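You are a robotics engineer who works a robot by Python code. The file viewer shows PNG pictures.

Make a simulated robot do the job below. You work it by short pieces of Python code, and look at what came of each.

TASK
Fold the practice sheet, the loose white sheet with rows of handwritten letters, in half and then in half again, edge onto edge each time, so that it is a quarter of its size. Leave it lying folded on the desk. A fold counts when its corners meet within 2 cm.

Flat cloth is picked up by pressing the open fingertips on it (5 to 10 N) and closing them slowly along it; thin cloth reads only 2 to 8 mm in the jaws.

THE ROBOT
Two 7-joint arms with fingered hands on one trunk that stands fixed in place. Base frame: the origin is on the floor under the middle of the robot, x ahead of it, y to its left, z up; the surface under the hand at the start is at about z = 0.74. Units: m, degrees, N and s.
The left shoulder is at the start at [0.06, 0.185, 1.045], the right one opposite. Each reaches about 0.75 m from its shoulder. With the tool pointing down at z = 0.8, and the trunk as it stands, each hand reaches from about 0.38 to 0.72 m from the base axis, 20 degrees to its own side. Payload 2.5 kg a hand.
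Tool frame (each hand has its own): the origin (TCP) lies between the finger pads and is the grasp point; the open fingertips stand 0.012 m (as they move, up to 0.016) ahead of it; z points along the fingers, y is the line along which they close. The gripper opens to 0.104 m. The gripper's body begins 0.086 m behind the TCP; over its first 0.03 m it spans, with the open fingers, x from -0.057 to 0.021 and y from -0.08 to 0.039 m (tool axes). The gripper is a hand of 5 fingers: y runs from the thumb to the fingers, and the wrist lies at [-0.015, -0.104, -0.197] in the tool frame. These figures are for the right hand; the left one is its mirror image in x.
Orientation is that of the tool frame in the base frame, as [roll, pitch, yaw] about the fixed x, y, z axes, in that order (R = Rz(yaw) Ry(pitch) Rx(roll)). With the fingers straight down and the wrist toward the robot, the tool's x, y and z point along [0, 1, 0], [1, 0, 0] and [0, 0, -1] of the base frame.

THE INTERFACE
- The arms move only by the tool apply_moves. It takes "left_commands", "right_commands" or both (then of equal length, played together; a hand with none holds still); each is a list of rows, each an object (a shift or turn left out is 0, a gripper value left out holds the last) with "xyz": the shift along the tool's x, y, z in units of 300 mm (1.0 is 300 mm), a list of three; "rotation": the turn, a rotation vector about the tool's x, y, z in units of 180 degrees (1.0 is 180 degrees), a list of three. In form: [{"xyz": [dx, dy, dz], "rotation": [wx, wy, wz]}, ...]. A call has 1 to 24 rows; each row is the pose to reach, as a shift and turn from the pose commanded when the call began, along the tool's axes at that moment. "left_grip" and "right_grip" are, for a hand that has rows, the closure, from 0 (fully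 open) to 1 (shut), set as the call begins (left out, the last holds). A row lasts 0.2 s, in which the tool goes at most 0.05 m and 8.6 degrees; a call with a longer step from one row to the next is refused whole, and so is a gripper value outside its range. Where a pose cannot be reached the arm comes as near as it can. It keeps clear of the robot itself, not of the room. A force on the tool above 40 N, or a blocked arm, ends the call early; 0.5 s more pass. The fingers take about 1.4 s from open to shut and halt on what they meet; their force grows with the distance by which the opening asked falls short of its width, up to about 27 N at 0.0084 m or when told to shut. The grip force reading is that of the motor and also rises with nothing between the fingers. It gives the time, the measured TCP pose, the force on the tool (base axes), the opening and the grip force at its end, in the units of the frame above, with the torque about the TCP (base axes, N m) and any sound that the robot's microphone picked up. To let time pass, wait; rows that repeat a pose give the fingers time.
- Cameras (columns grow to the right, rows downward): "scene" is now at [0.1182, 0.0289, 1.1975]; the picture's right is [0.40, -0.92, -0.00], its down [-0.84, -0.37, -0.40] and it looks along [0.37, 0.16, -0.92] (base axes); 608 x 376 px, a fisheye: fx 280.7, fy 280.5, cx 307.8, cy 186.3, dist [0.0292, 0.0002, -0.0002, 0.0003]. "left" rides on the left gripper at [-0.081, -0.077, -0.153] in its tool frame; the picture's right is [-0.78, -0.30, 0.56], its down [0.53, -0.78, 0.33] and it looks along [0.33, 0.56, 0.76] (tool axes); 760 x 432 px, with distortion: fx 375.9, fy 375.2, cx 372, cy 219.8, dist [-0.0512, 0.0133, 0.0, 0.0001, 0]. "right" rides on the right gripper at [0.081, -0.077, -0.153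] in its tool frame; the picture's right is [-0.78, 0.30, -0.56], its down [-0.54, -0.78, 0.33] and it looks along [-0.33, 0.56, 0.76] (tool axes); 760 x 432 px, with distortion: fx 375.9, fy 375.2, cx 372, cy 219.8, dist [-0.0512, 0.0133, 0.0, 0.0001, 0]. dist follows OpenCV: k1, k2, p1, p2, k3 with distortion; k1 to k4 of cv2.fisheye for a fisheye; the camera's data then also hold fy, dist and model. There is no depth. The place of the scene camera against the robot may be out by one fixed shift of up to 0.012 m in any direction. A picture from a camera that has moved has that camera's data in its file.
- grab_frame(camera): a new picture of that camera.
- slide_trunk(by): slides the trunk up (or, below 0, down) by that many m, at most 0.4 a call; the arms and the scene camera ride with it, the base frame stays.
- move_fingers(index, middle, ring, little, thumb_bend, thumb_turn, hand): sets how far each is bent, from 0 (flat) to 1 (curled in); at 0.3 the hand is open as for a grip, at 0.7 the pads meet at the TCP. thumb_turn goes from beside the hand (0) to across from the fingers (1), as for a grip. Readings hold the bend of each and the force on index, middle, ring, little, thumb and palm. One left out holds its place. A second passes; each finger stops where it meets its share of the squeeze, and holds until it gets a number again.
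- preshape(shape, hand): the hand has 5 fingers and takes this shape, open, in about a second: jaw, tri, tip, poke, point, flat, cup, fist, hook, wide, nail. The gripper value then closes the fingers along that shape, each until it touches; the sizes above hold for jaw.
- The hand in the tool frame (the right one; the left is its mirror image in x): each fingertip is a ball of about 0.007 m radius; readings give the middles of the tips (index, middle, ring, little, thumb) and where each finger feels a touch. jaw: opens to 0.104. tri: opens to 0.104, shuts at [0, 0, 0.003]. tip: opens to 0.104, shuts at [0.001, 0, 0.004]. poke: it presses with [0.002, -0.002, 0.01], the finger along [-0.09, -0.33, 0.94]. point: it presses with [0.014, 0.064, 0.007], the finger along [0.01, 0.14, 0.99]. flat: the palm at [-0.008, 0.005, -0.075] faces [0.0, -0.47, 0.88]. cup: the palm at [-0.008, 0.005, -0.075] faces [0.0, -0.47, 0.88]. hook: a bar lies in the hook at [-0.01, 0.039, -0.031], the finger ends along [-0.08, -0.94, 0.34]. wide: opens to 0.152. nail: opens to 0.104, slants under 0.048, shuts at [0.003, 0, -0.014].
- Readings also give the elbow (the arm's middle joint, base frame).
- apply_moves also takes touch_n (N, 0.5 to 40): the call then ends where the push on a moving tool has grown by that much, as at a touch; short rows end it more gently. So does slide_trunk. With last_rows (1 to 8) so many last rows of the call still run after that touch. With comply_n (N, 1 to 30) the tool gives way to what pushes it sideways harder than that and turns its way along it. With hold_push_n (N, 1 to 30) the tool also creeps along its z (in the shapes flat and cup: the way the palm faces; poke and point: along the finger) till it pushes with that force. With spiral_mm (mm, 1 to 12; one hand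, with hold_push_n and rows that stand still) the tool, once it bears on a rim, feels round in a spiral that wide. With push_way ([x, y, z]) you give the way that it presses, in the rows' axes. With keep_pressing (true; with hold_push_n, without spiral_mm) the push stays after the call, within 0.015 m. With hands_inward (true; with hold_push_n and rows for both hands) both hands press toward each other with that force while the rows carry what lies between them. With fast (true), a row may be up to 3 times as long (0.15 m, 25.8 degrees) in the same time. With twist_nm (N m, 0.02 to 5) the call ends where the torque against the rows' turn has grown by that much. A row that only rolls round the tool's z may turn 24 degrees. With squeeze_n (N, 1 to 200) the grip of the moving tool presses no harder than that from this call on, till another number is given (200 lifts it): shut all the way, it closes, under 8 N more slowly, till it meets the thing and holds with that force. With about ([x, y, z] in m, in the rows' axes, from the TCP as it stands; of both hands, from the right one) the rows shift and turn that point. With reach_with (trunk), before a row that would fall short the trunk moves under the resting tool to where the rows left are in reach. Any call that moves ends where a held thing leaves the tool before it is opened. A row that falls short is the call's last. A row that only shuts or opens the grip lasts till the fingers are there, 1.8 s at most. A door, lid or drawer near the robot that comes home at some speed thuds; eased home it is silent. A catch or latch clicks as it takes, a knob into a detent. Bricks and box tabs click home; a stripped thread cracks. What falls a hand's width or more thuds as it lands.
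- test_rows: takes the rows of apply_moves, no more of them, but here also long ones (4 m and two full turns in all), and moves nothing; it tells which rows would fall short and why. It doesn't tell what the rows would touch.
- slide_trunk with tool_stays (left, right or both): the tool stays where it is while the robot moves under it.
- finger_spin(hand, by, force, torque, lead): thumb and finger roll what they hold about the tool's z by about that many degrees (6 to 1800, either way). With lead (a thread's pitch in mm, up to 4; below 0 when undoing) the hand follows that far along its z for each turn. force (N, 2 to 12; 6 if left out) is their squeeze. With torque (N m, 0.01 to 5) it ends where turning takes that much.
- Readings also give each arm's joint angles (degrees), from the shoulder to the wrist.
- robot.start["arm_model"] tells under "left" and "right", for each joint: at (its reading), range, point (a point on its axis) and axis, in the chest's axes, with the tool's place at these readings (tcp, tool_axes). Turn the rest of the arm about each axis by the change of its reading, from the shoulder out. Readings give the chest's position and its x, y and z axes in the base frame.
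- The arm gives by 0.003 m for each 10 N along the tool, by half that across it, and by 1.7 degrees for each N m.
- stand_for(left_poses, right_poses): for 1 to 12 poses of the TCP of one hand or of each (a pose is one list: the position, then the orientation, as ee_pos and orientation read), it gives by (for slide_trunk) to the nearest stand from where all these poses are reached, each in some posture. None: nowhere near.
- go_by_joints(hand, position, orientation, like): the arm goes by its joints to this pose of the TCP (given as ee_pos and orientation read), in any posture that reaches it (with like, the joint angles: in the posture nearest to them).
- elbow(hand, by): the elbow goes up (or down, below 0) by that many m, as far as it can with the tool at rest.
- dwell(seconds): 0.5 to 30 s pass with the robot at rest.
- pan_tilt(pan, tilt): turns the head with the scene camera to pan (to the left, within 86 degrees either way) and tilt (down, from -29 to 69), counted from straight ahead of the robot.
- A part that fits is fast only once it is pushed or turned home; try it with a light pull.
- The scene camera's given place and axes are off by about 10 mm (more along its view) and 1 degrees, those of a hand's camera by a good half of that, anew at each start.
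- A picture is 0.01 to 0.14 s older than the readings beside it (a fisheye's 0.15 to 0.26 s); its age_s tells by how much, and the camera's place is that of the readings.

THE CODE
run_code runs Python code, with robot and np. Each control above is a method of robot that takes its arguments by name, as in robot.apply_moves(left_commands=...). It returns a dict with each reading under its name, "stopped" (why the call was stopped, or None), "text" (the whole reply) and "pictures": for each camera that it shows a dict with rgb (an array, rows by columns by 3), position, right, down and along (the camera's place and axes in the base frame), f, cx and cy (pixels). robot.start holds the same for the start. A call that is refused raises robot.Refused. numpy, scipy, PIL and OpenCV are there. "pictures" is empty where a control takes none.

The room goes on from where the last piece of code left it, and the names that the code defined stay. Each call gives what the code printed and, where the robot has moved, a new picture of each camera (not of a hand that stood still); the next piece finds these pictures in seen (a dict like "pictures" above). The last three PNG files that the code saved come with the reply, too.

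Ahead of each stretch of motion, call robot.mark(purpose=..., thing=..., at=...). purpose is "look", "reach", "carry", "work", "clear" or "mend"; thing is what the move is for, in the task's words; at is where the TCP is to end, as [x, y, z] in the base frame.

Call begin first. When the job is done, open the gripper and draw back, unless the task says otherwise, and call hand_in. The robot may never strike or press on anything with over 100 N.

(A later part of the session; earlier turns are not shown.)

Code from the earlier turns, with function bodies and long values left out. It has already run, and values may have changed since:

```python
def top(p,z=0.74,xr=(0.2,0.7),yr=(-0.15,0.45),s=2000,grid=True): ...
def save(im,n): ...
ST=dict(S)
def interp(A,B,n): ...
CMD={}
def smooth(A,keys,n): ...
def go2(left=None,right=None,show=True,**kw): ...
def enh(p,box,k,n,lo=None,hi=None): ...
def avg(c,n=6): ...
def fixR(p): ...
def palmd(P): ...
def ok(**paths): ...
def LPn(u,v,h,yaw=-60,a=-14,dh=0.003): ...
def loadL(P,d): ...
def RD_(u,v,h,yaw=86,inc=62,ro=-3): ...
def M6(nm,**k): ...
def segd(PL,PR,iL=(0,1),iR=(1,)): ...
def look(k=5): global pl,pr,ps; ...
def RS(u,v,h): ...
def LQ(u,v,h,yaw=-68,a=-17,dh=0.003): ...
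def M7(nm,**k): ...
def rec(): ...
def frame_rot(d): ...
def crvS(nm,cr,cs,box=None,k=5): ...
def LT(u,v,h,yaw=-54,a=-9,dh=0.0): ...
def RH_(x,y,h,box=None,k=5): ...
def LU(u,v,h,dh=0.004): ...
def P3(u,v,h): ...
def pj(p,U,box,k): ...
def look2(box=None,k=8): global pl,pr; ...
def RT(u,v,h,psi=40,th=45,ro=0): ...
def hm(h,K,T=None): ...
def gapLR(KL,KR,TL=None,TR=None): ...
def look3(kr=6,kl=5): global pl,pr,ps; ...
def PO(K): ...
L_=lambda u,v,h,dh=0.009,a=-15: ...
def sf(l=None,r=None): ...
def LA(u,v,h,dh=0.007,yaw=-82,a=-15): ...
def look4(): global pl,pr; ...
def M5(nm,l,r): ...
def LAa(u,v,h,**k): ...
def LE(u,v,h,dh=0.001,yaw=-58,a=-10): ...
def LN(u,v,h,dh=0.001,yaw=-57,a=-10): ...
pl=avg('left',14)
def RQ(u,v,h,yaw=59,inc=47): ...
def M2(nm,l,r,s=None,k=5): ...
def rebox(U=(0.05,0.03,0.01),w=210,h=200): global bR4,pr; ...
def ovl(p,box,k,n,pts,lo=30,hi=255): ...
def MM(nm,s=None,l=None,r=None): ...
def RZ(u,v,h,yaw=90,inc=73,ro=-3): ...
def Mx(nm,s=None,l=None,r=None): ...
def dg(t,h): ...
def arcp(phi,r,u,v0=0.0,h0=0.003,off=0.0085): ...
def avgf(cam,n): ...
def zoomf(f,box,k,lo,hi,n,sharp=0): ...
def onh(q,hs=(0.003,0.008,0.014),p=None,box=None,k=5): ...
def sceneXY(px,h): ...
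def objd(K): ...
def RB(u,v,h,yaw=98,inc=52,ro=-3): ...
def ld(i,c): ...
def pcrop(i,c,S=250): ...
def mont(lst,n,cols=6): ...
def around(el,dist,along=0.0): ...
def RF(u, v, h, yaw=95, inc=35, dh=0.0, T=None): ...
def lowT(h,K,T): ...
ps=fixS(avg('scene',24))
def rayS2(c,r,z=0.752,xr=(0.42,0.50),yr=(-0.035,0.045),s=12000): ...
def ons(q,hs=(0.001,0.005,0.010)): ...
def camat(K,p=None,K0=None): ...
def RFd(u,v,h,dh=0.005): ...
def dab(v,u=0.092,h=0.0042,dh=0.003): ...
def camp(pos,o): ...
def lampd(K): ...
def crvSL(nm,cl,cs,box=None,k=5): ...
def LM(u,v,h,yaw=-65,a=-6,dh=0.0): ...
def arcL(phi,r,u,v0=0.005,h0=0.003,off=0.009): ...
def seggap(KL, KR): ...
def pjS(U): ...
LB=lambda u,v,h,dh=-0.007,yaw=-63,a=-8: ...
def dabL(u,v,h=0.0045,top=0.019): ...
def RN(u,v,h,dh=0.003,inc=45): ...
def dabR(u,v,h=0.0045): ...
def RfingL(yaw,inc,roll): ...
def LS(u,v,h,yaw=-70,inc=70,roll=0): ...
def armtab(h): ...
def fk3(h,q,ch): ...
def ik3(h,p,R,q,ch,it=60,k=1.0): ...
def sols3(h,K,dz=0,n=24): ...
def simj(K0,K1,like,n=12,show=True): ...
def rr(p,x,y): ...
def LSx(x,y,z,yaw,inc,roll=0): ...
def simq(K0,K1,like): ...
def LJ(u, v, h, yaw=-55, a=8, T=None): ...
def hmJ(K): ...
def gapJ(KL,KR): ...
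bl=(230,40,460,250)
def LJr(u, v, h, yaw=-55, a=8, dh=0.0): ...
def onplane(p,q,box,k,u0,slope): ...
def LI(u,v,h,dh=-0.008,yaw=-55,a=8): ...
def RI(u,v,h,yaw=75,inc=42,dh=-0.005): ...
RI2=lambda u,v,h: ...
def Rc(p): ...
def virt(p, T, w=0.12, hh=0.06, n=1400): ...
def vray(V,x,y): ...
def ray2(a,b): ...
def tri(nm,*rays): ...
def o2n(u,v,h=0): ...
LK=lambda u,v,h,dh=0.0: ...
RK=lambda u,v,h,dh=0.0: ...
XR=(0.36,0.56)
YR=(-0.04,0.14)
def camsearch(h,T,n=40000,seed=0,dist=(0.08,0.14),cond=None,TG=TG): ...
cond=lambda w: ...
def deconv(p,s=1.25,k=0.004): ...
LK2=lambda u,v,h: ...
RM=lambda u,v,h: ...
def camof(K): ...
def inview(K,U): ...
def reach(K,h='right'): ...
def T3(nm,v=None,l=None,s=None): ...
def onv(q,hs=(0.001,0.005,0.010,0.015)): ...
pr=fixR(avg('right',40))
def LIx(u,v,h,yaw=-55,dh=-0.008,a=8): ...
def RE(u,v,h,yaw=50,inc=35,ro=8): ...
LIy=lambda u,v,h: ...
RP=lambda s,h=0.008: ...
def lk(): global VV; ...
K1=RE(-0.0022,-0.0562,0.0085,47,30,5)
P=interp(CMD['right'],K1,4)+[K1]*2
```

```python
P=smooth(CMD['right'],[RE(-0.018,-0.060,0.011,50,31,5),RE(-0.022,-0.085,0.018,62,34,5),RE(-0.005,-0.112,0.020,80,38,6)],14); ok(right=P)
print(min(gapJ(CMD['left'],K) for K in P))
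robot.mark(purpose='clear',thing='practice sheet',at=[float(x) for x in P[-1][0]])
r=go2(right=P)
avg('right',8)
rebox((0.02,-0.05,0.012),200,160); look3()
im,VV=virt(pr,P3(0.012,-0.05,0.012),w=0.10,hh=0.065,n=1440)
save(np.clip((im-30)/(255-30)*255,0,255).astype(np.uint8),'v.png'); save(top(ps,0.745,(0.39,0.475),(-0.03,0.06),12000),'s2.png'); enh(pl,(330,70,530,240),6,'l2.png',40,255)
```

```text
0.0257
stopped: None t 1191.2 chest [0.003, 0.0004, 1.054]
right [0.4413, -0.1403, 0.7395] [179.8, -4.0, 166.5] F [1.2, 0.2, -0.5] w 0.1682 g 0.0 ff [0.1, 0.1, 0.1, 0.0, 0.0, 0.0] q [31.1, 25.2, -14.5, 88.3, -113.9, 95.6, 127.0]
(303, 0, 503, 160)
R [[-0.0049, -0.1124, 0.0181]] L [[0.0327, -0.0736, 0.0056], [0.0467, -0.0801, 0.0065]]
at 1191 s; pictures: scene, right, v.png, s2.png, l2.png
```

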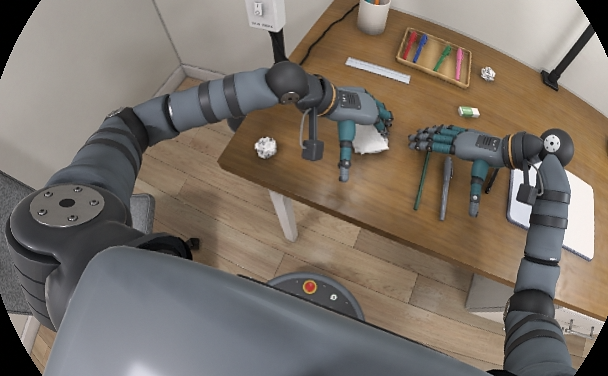

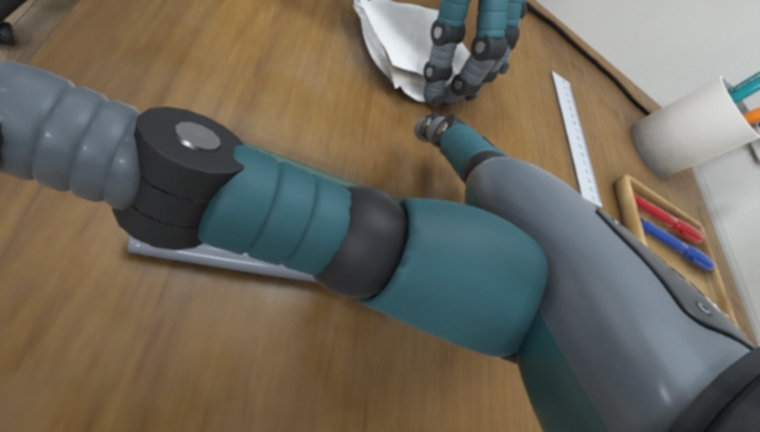

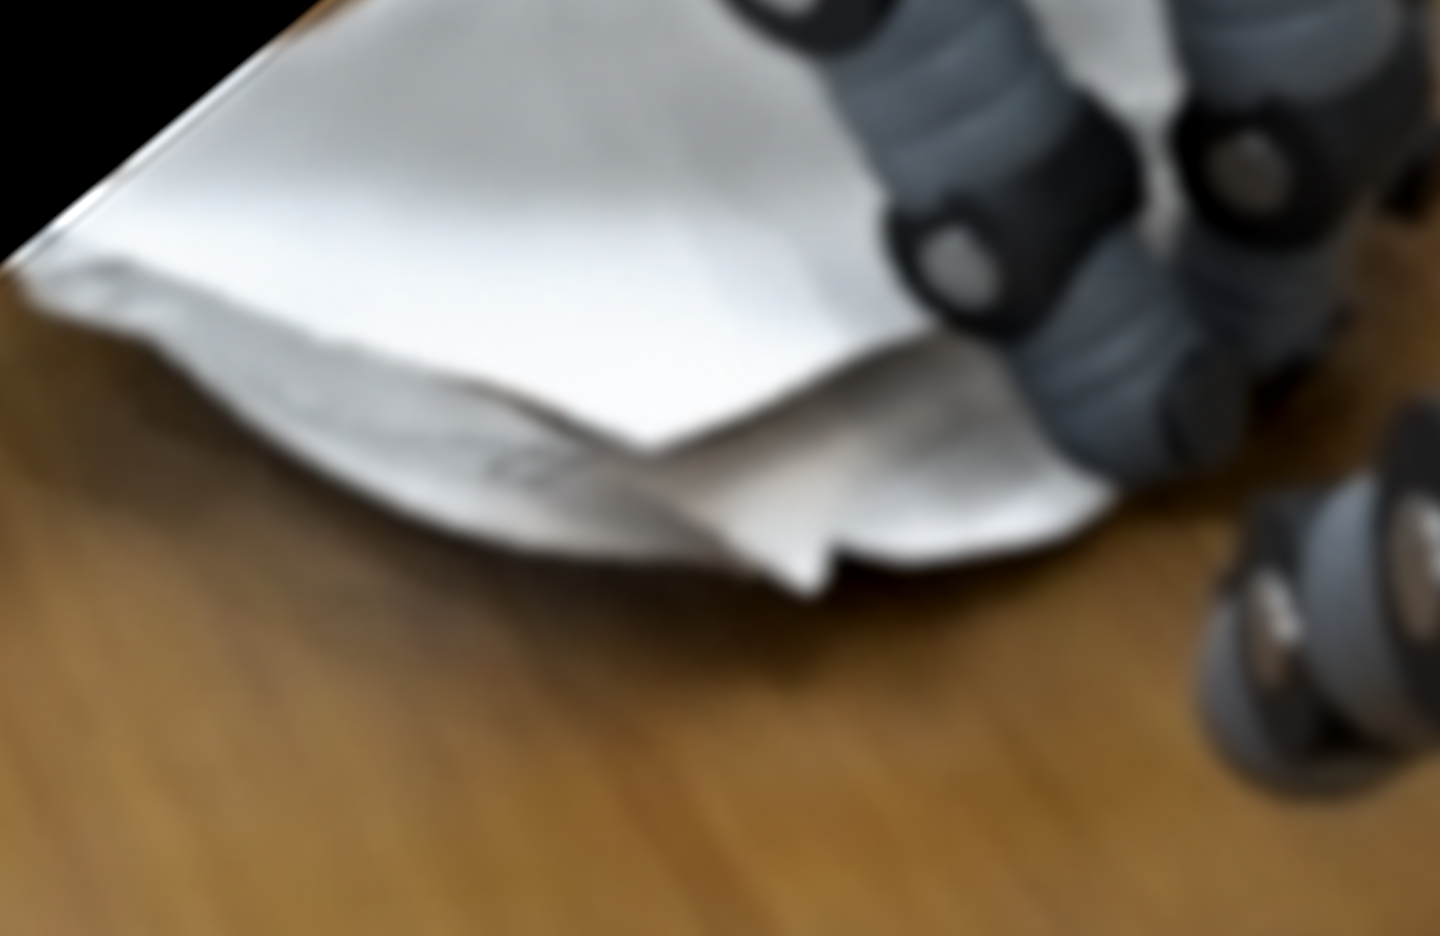

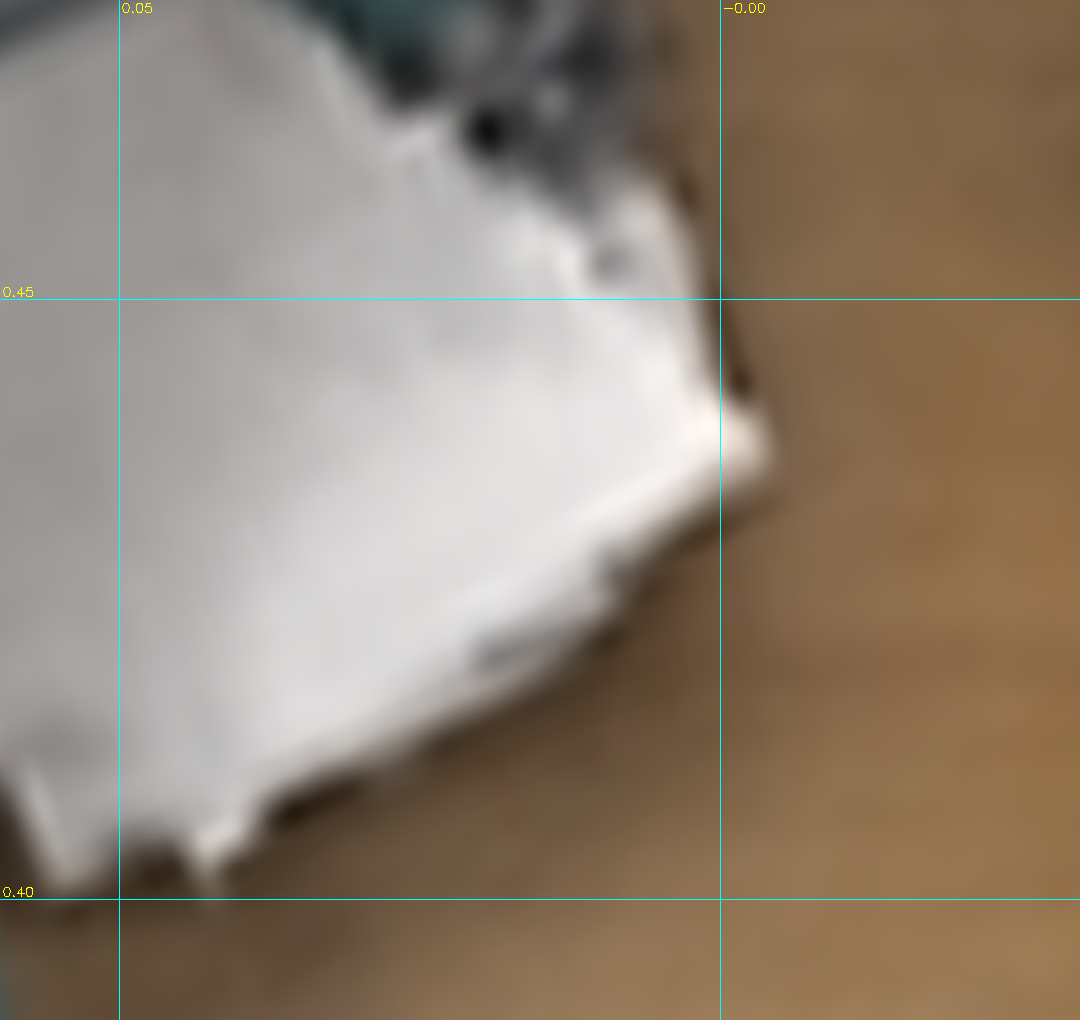

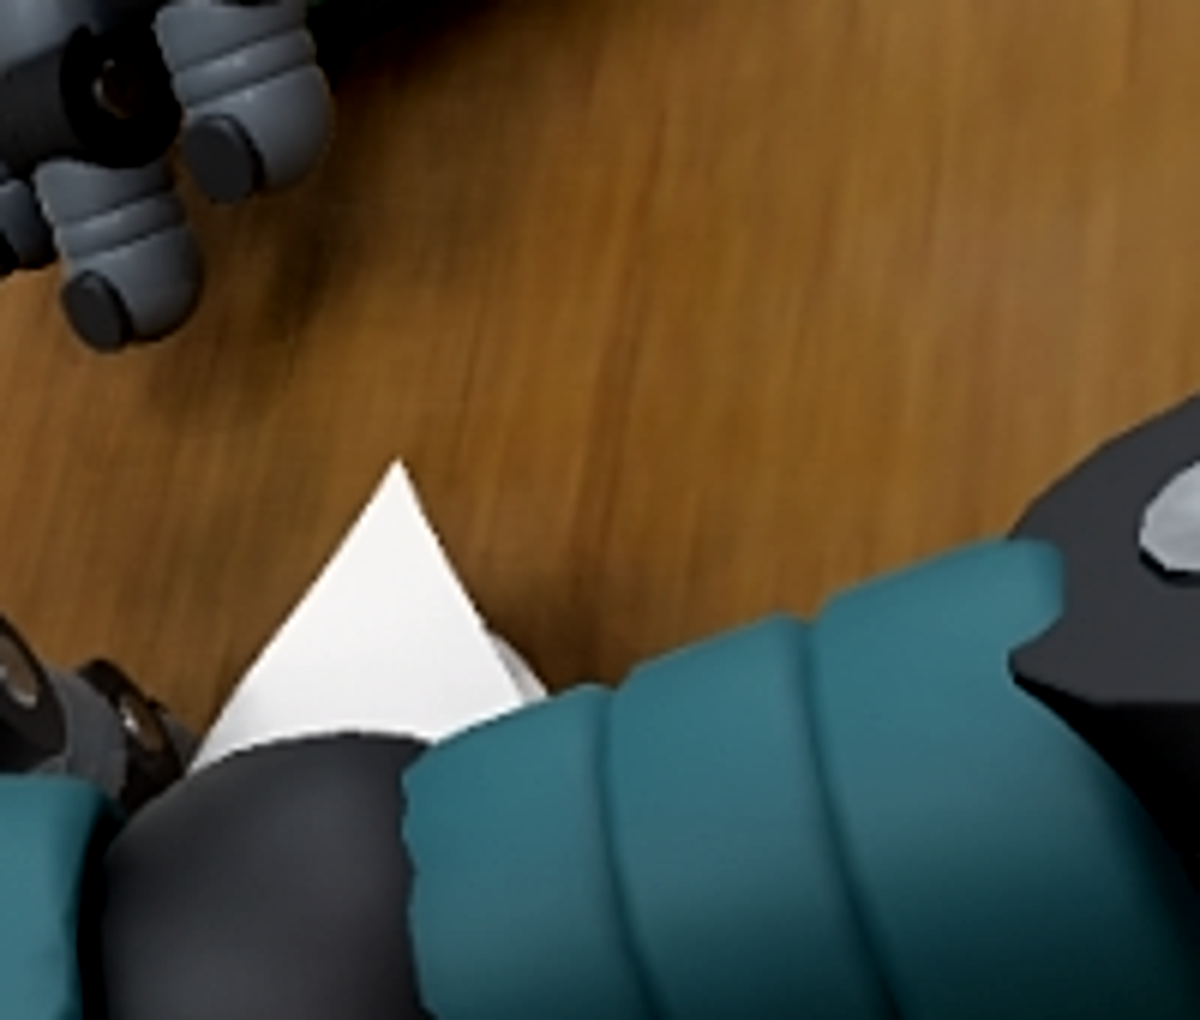

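```python
keys=[LIy(0.031,-0.079,0.012),LIy(0.031,-0.086,0.030),LIy(0.032,-0.075,0.055),LJr(0.058,-0.02,0.060,-52,8,-0.004),LJr(0.064,0.030,0.036,-50,8,-0.001)]
P=smooth(CMD['left'],keys,18); ok(left=P)
print(min(gapJ(K,CMD['right']) for K in P),min(np.min(palmd(a)) for a in P),min(lampd(a) for a in P))
robot.mark(purpose='clear',thing='practice sheet',at=[float(x) for x in P[-1][0]])
r=go2(left=P)
avg('right',8); look3()
im,VV=virt(pr,P3(0.012,-0.05,0.012),w=0.10,hh=0.065,n=1440)
save(np.clip((im-30)/(255-30)*255,0,255).astype(np.uint8),'v.png'); save(top(ps,0.745,XR,YR,5000),'s2.png'); enh(pl,bl,5,'l2.png',40,255)
```

```text
0.0339 0.076 0.087
stopped: stopped in row 5 (left hand): the held thing left the tool; the commanded pose is now the measured one t 1192.5 chest [0.0035, 0.0003, 1.054]
left [0.4551, 0.0627, 0.7609] [172.3, -7.5, 32.9] F [-0.5, -0.8, 0.2] w 0.1548 g 0.1 ff [0.1, 0.0, 0.0, 0.1, 0.1, 0.1] q [45.6, 44.8, -58.0, 110.2, 56.4, -52.6, -4.4]
stopped: None t 1196.0 chest [0.003, 0.0008, 1.054]
left [0.367, 0.1399, 0.7715] [171.8, 5.2, 40.0] F [0.9, 0.2, -0.4] w 0.1548 g 0.0 ff [0.0, 0.0, 0.0, 0.0, 0.0, 0.0] q [32.0, 72.7, -50.6, 125.8, 75.2, -39.8, -3.1]
R [[-0.0045, -0.1122, 0.0181]] L [[0.0471, 0.0332, 0.0375], [0.0626, 0.0279, 0.0348]]
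at 1196 s; pictures: scene, left, v.png, s2.png, l2.png
```

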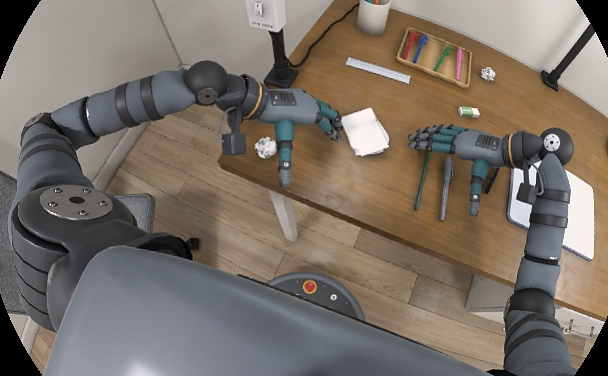

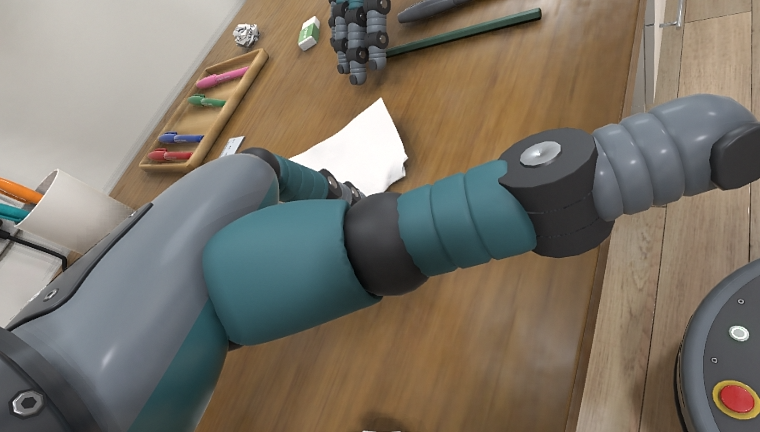

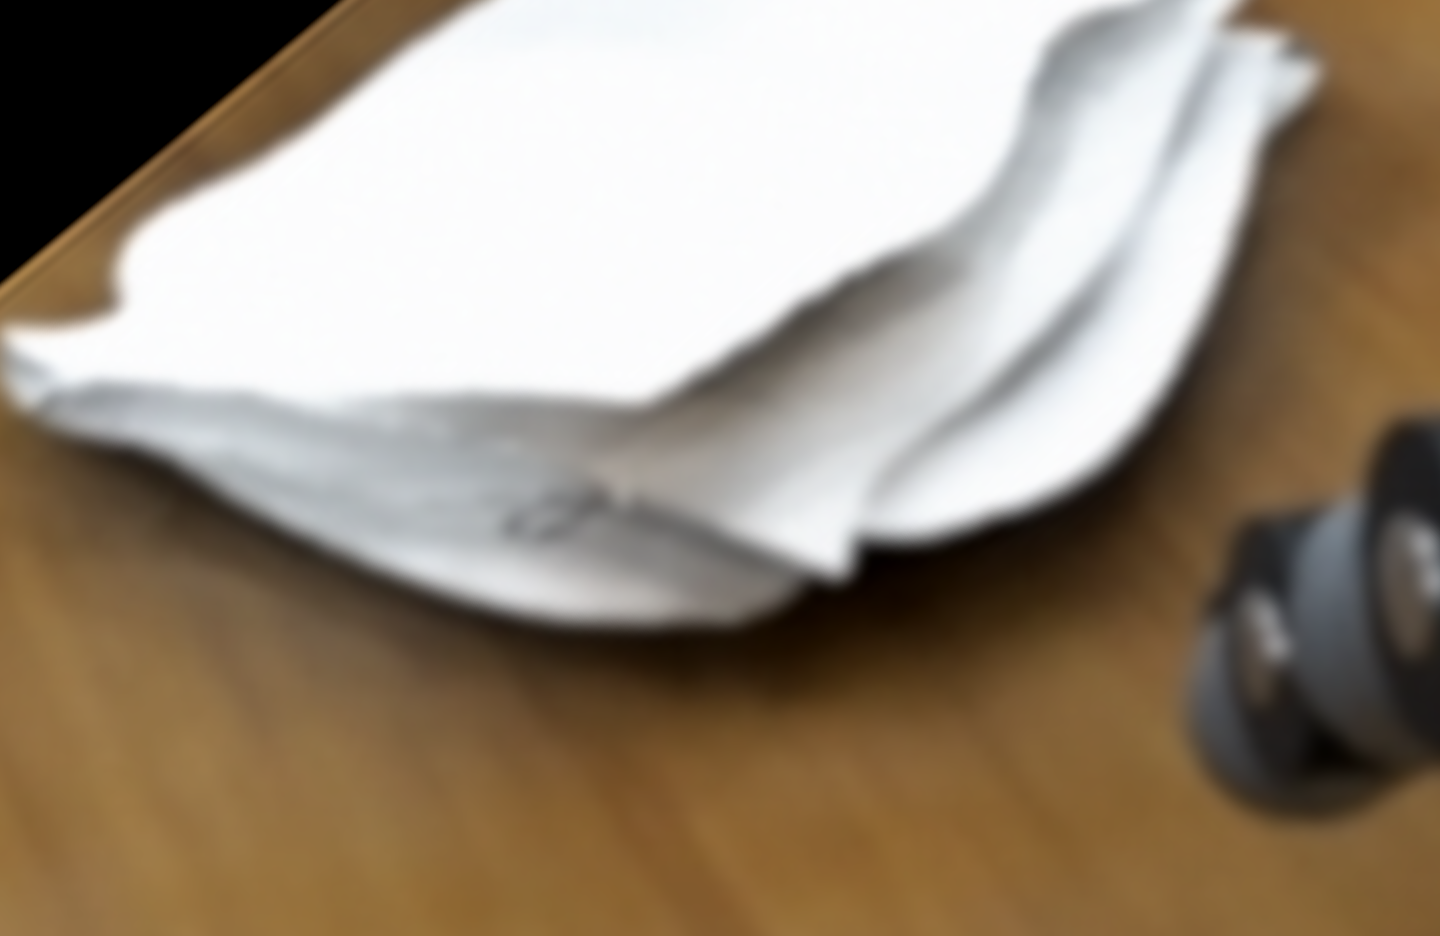

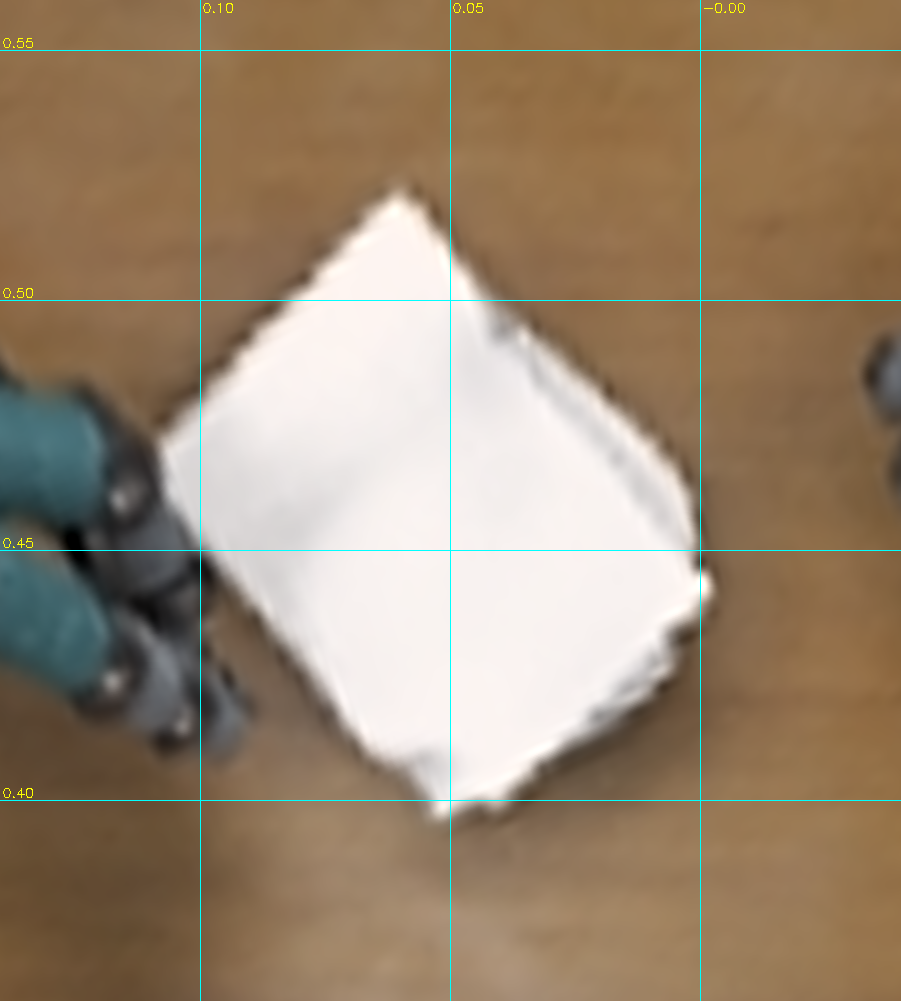

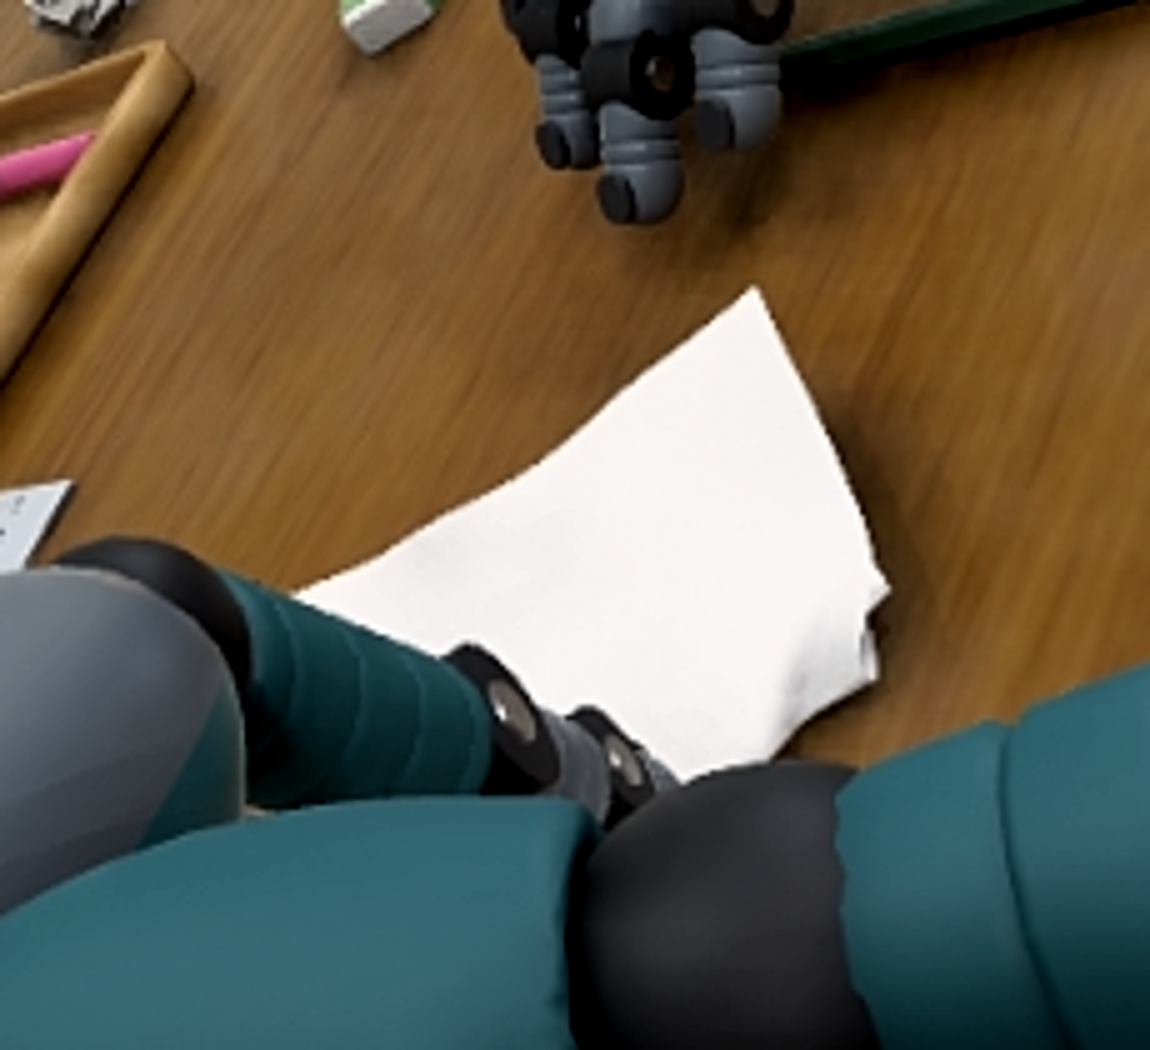

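```python
T3('LR',v=(650,403),l=(756,286)); print('LR scene',pjS(T3('LR',v=(650,403),l=(756,286))/1000))
T3('UR',v=(842,582),s=(712,588))
T3('LL',v=(735,624),s=(672,668))
T3('N1',v=(1110,465),s=(682,478))
T3('inner',l=(890,588),s=(503,808)); T3('outer',l=(877,680),s=(438,818))
for nm,q in dict(LL=(735,624),LLb=(560,628),UR=(842,582),UL1=(870,545),UL2=(930,543),UL3=(1110,465),UL4=(1215,300),A=(1322,70),B=(1285,37)).items(): print(nm,onv(q))
im,V2=virt(pr,P3(0.012,-0.058,0.008),w=0.05,hh=0.032,n=1400)
im2,_=virt(deconv(pr),P3(0.012,-0.058,0.008),w=0.05,hh=0.032,n=1400)
save(np.vstack([np.clip((im-10)/(255-10)*255,0,255),np.clip(im2,0,255)]).astype(np.uint8),'v.png')
save(top(ps,0.745,(0.40,0.485),(-0.02,0.06),13000),'s2.png')
```

```text
LR [-5.4, -51.3, 28.5] [1.0, 1.0]
LR [-5.4, -51.3, 28.5] [1.0, 1.0]
LR scene [715. 560.]
UR [1.0, -60.1, 9.5] [2.4, 2.4]
LL [2.6, -50.0, 0.8] [5.1, 5.1]
N1 [19.9, -73.8, 9.6] [3.0, 3.0]
inner [6.0, 0.1, 9.0] [2.7, 2.7]
outer [15.5, 8.8, 5.8] [2.1, 2.1]
LL [[9, -52, 1], [4, -54, 5], [-3, -56, 10], [-10, -58, 15]]
LLb [[5, -40, 1], [0, -42, 5], [-7, -45, 10], [-14, -47, 15]]
UR [[17, -58, 1], [11, -59, 5], [4, -61, 10], [-4, -63, 15]]
UL1 [[22, -58, 1], [16, -60, 5], [9, -62, 10], [1, -64, 15]]
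UL2 [[23, -62, 1], [17, -64, 5], [10, -66, 10], [3, -67, 15]]
UL3 [[38, -73, 1], [31, -74, 5], [23, -75, 10], [16, -77, 15]]
UL4 [[65, -75, 1], [58, -77, 5], [49, -78, 10], [40, -79, 15]]
A [[108, -77, 1], [100, -78, 5], [90, -79, 10], [80, -80, 15]]
B [[114, -72, 1], [106, -73, 5], [95, -75, 10], [85, -76, 15]]
at 1196 s; pictures: v.png, s2.png
```

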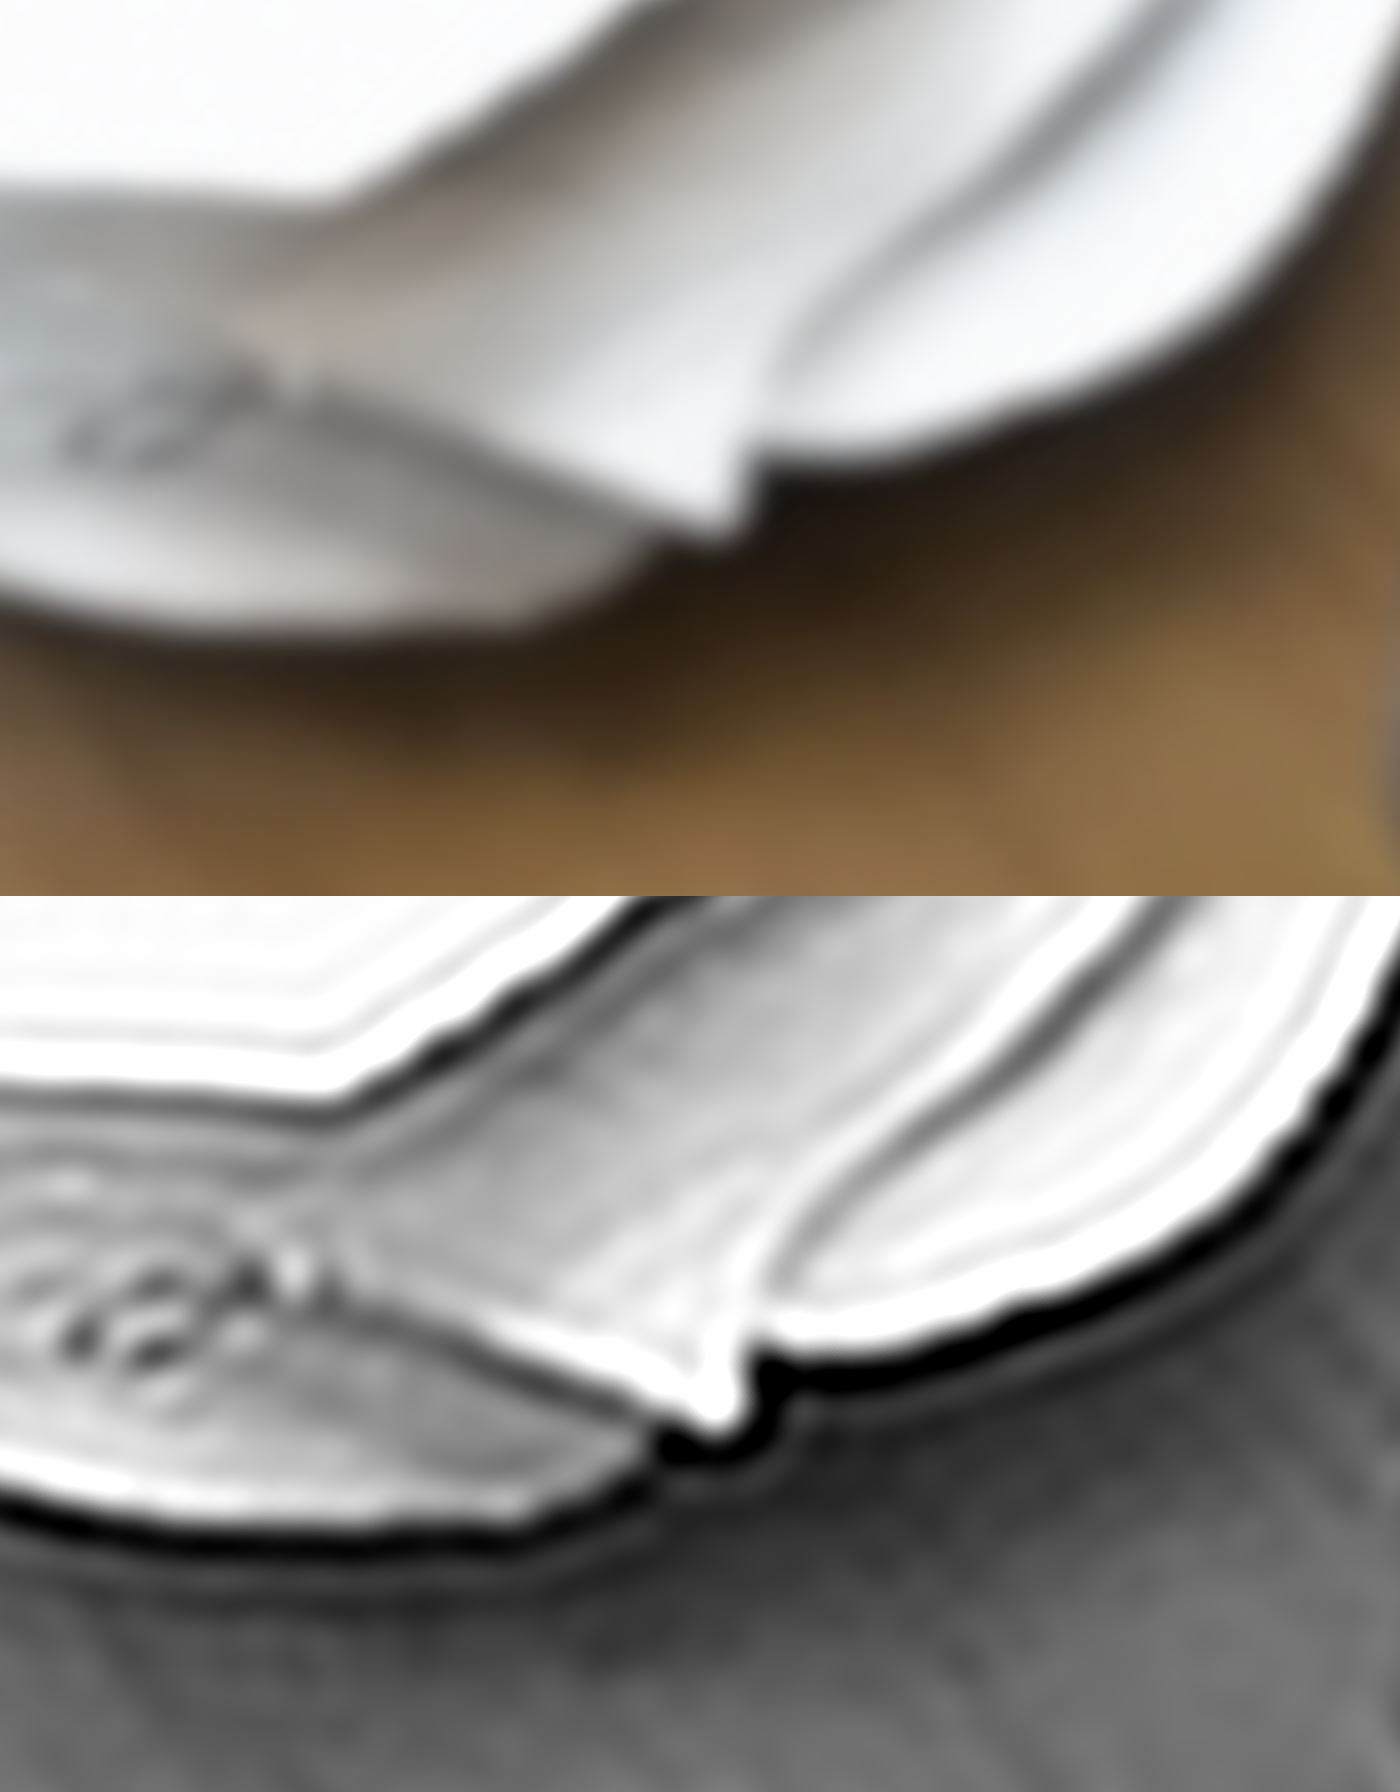

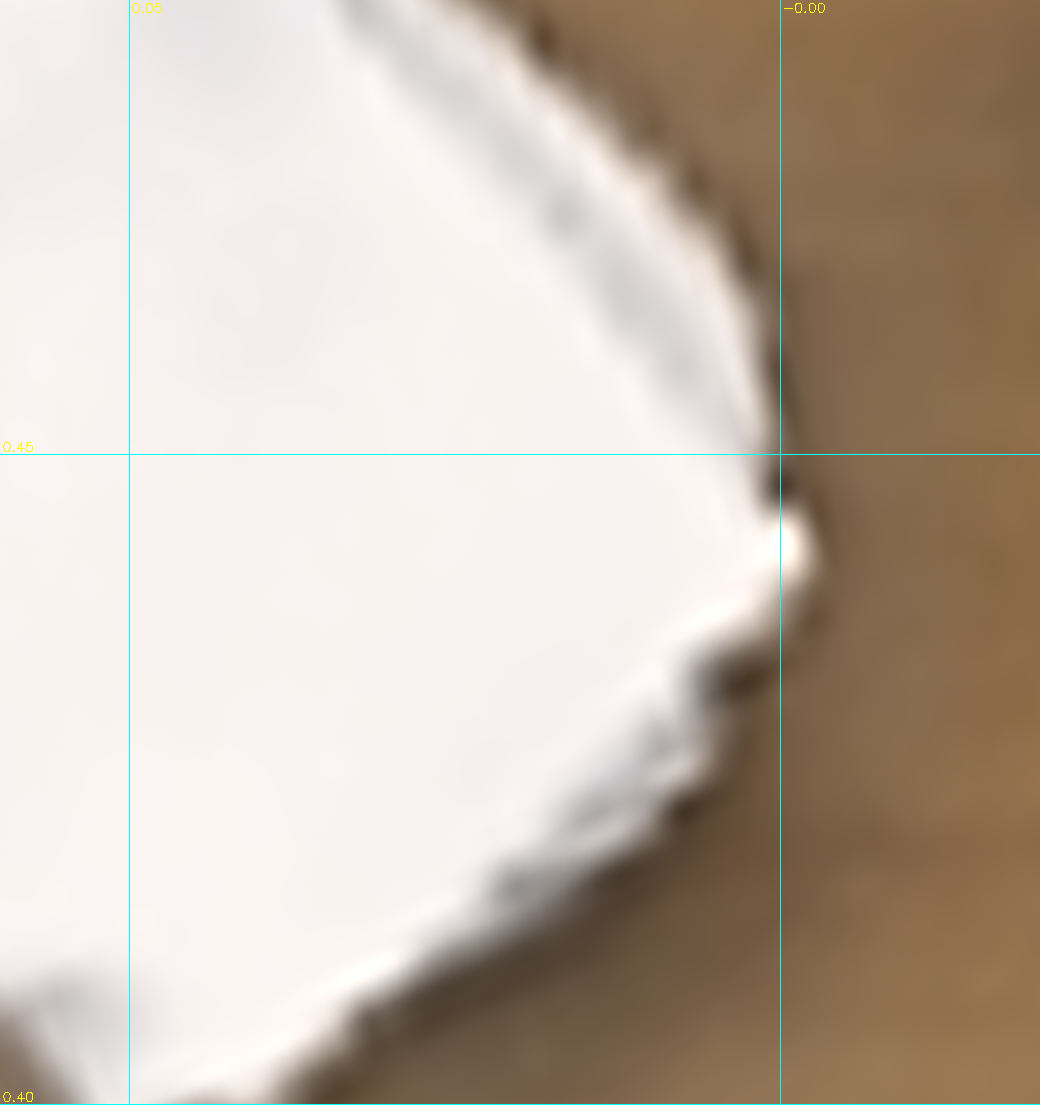

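```python
Kv=RF(0.050,-0.104,0.018,108,46,0.002)
P=smooth(CMD['right'],[Kv],10); ok(right=P); print(objd(Kv),camof(Kv),inview(Kv,(0.002,-0.052,0.004)))
robot.mark(purpose='look',thing='practice sheet',at=[float(x) for x in Kv[0]])
r=go2(right=P)
rebox((0.04,-0.04,0.012),220,170); pr=fixR(avg('right',16))
im,VV=virt(pr,P3(0.045,-0.055,0.012),w=0.14,hh=0.08,n=1540)
save(np.clip((im-30)/(255-30)*255,0,255).astype(np.uint8),'v.png')
im,V2=virt(pr,P3(0.012,-0.058,0.008),w=0.06,hh=0.036,n=1400)
im2,_=virt(deconv(pr),P3(0.012,-0.058,0.008),w=0.06,hh=0.036,n=1400)
save(np.vstack([np.clip((im-10)/(255-10)*255,0,255),np.clip(im2,0,255)]).astype(np.uint8),'w.png')
```

```text
{'eraser': 0.11, 'ball2': 0.201, 'tray1': 0.137, 'tray2': 0.112, 'tray3': 0.125} [-0.1205 -0.2119  0.1567] [386.  48.]
stopped: None t 1199.0 chest [0.0038, 0.0014, 1.0538]
right [0.5518, -0.092, 0.753] [-170.5, 11.3, -149.6] F [-0.3, -0.4, 0.0] w 0.1682 g 0.1 ff [0.0, 0.0, 0.0, 0.0, 0.0, 0.1] q [64.5, 8.5, -33.7, 38.4, -116.3, 93.9, 72.5]
(332, 0, 552, 170)
at 1199 s; pictures: scene, right, v.png, w.png
```

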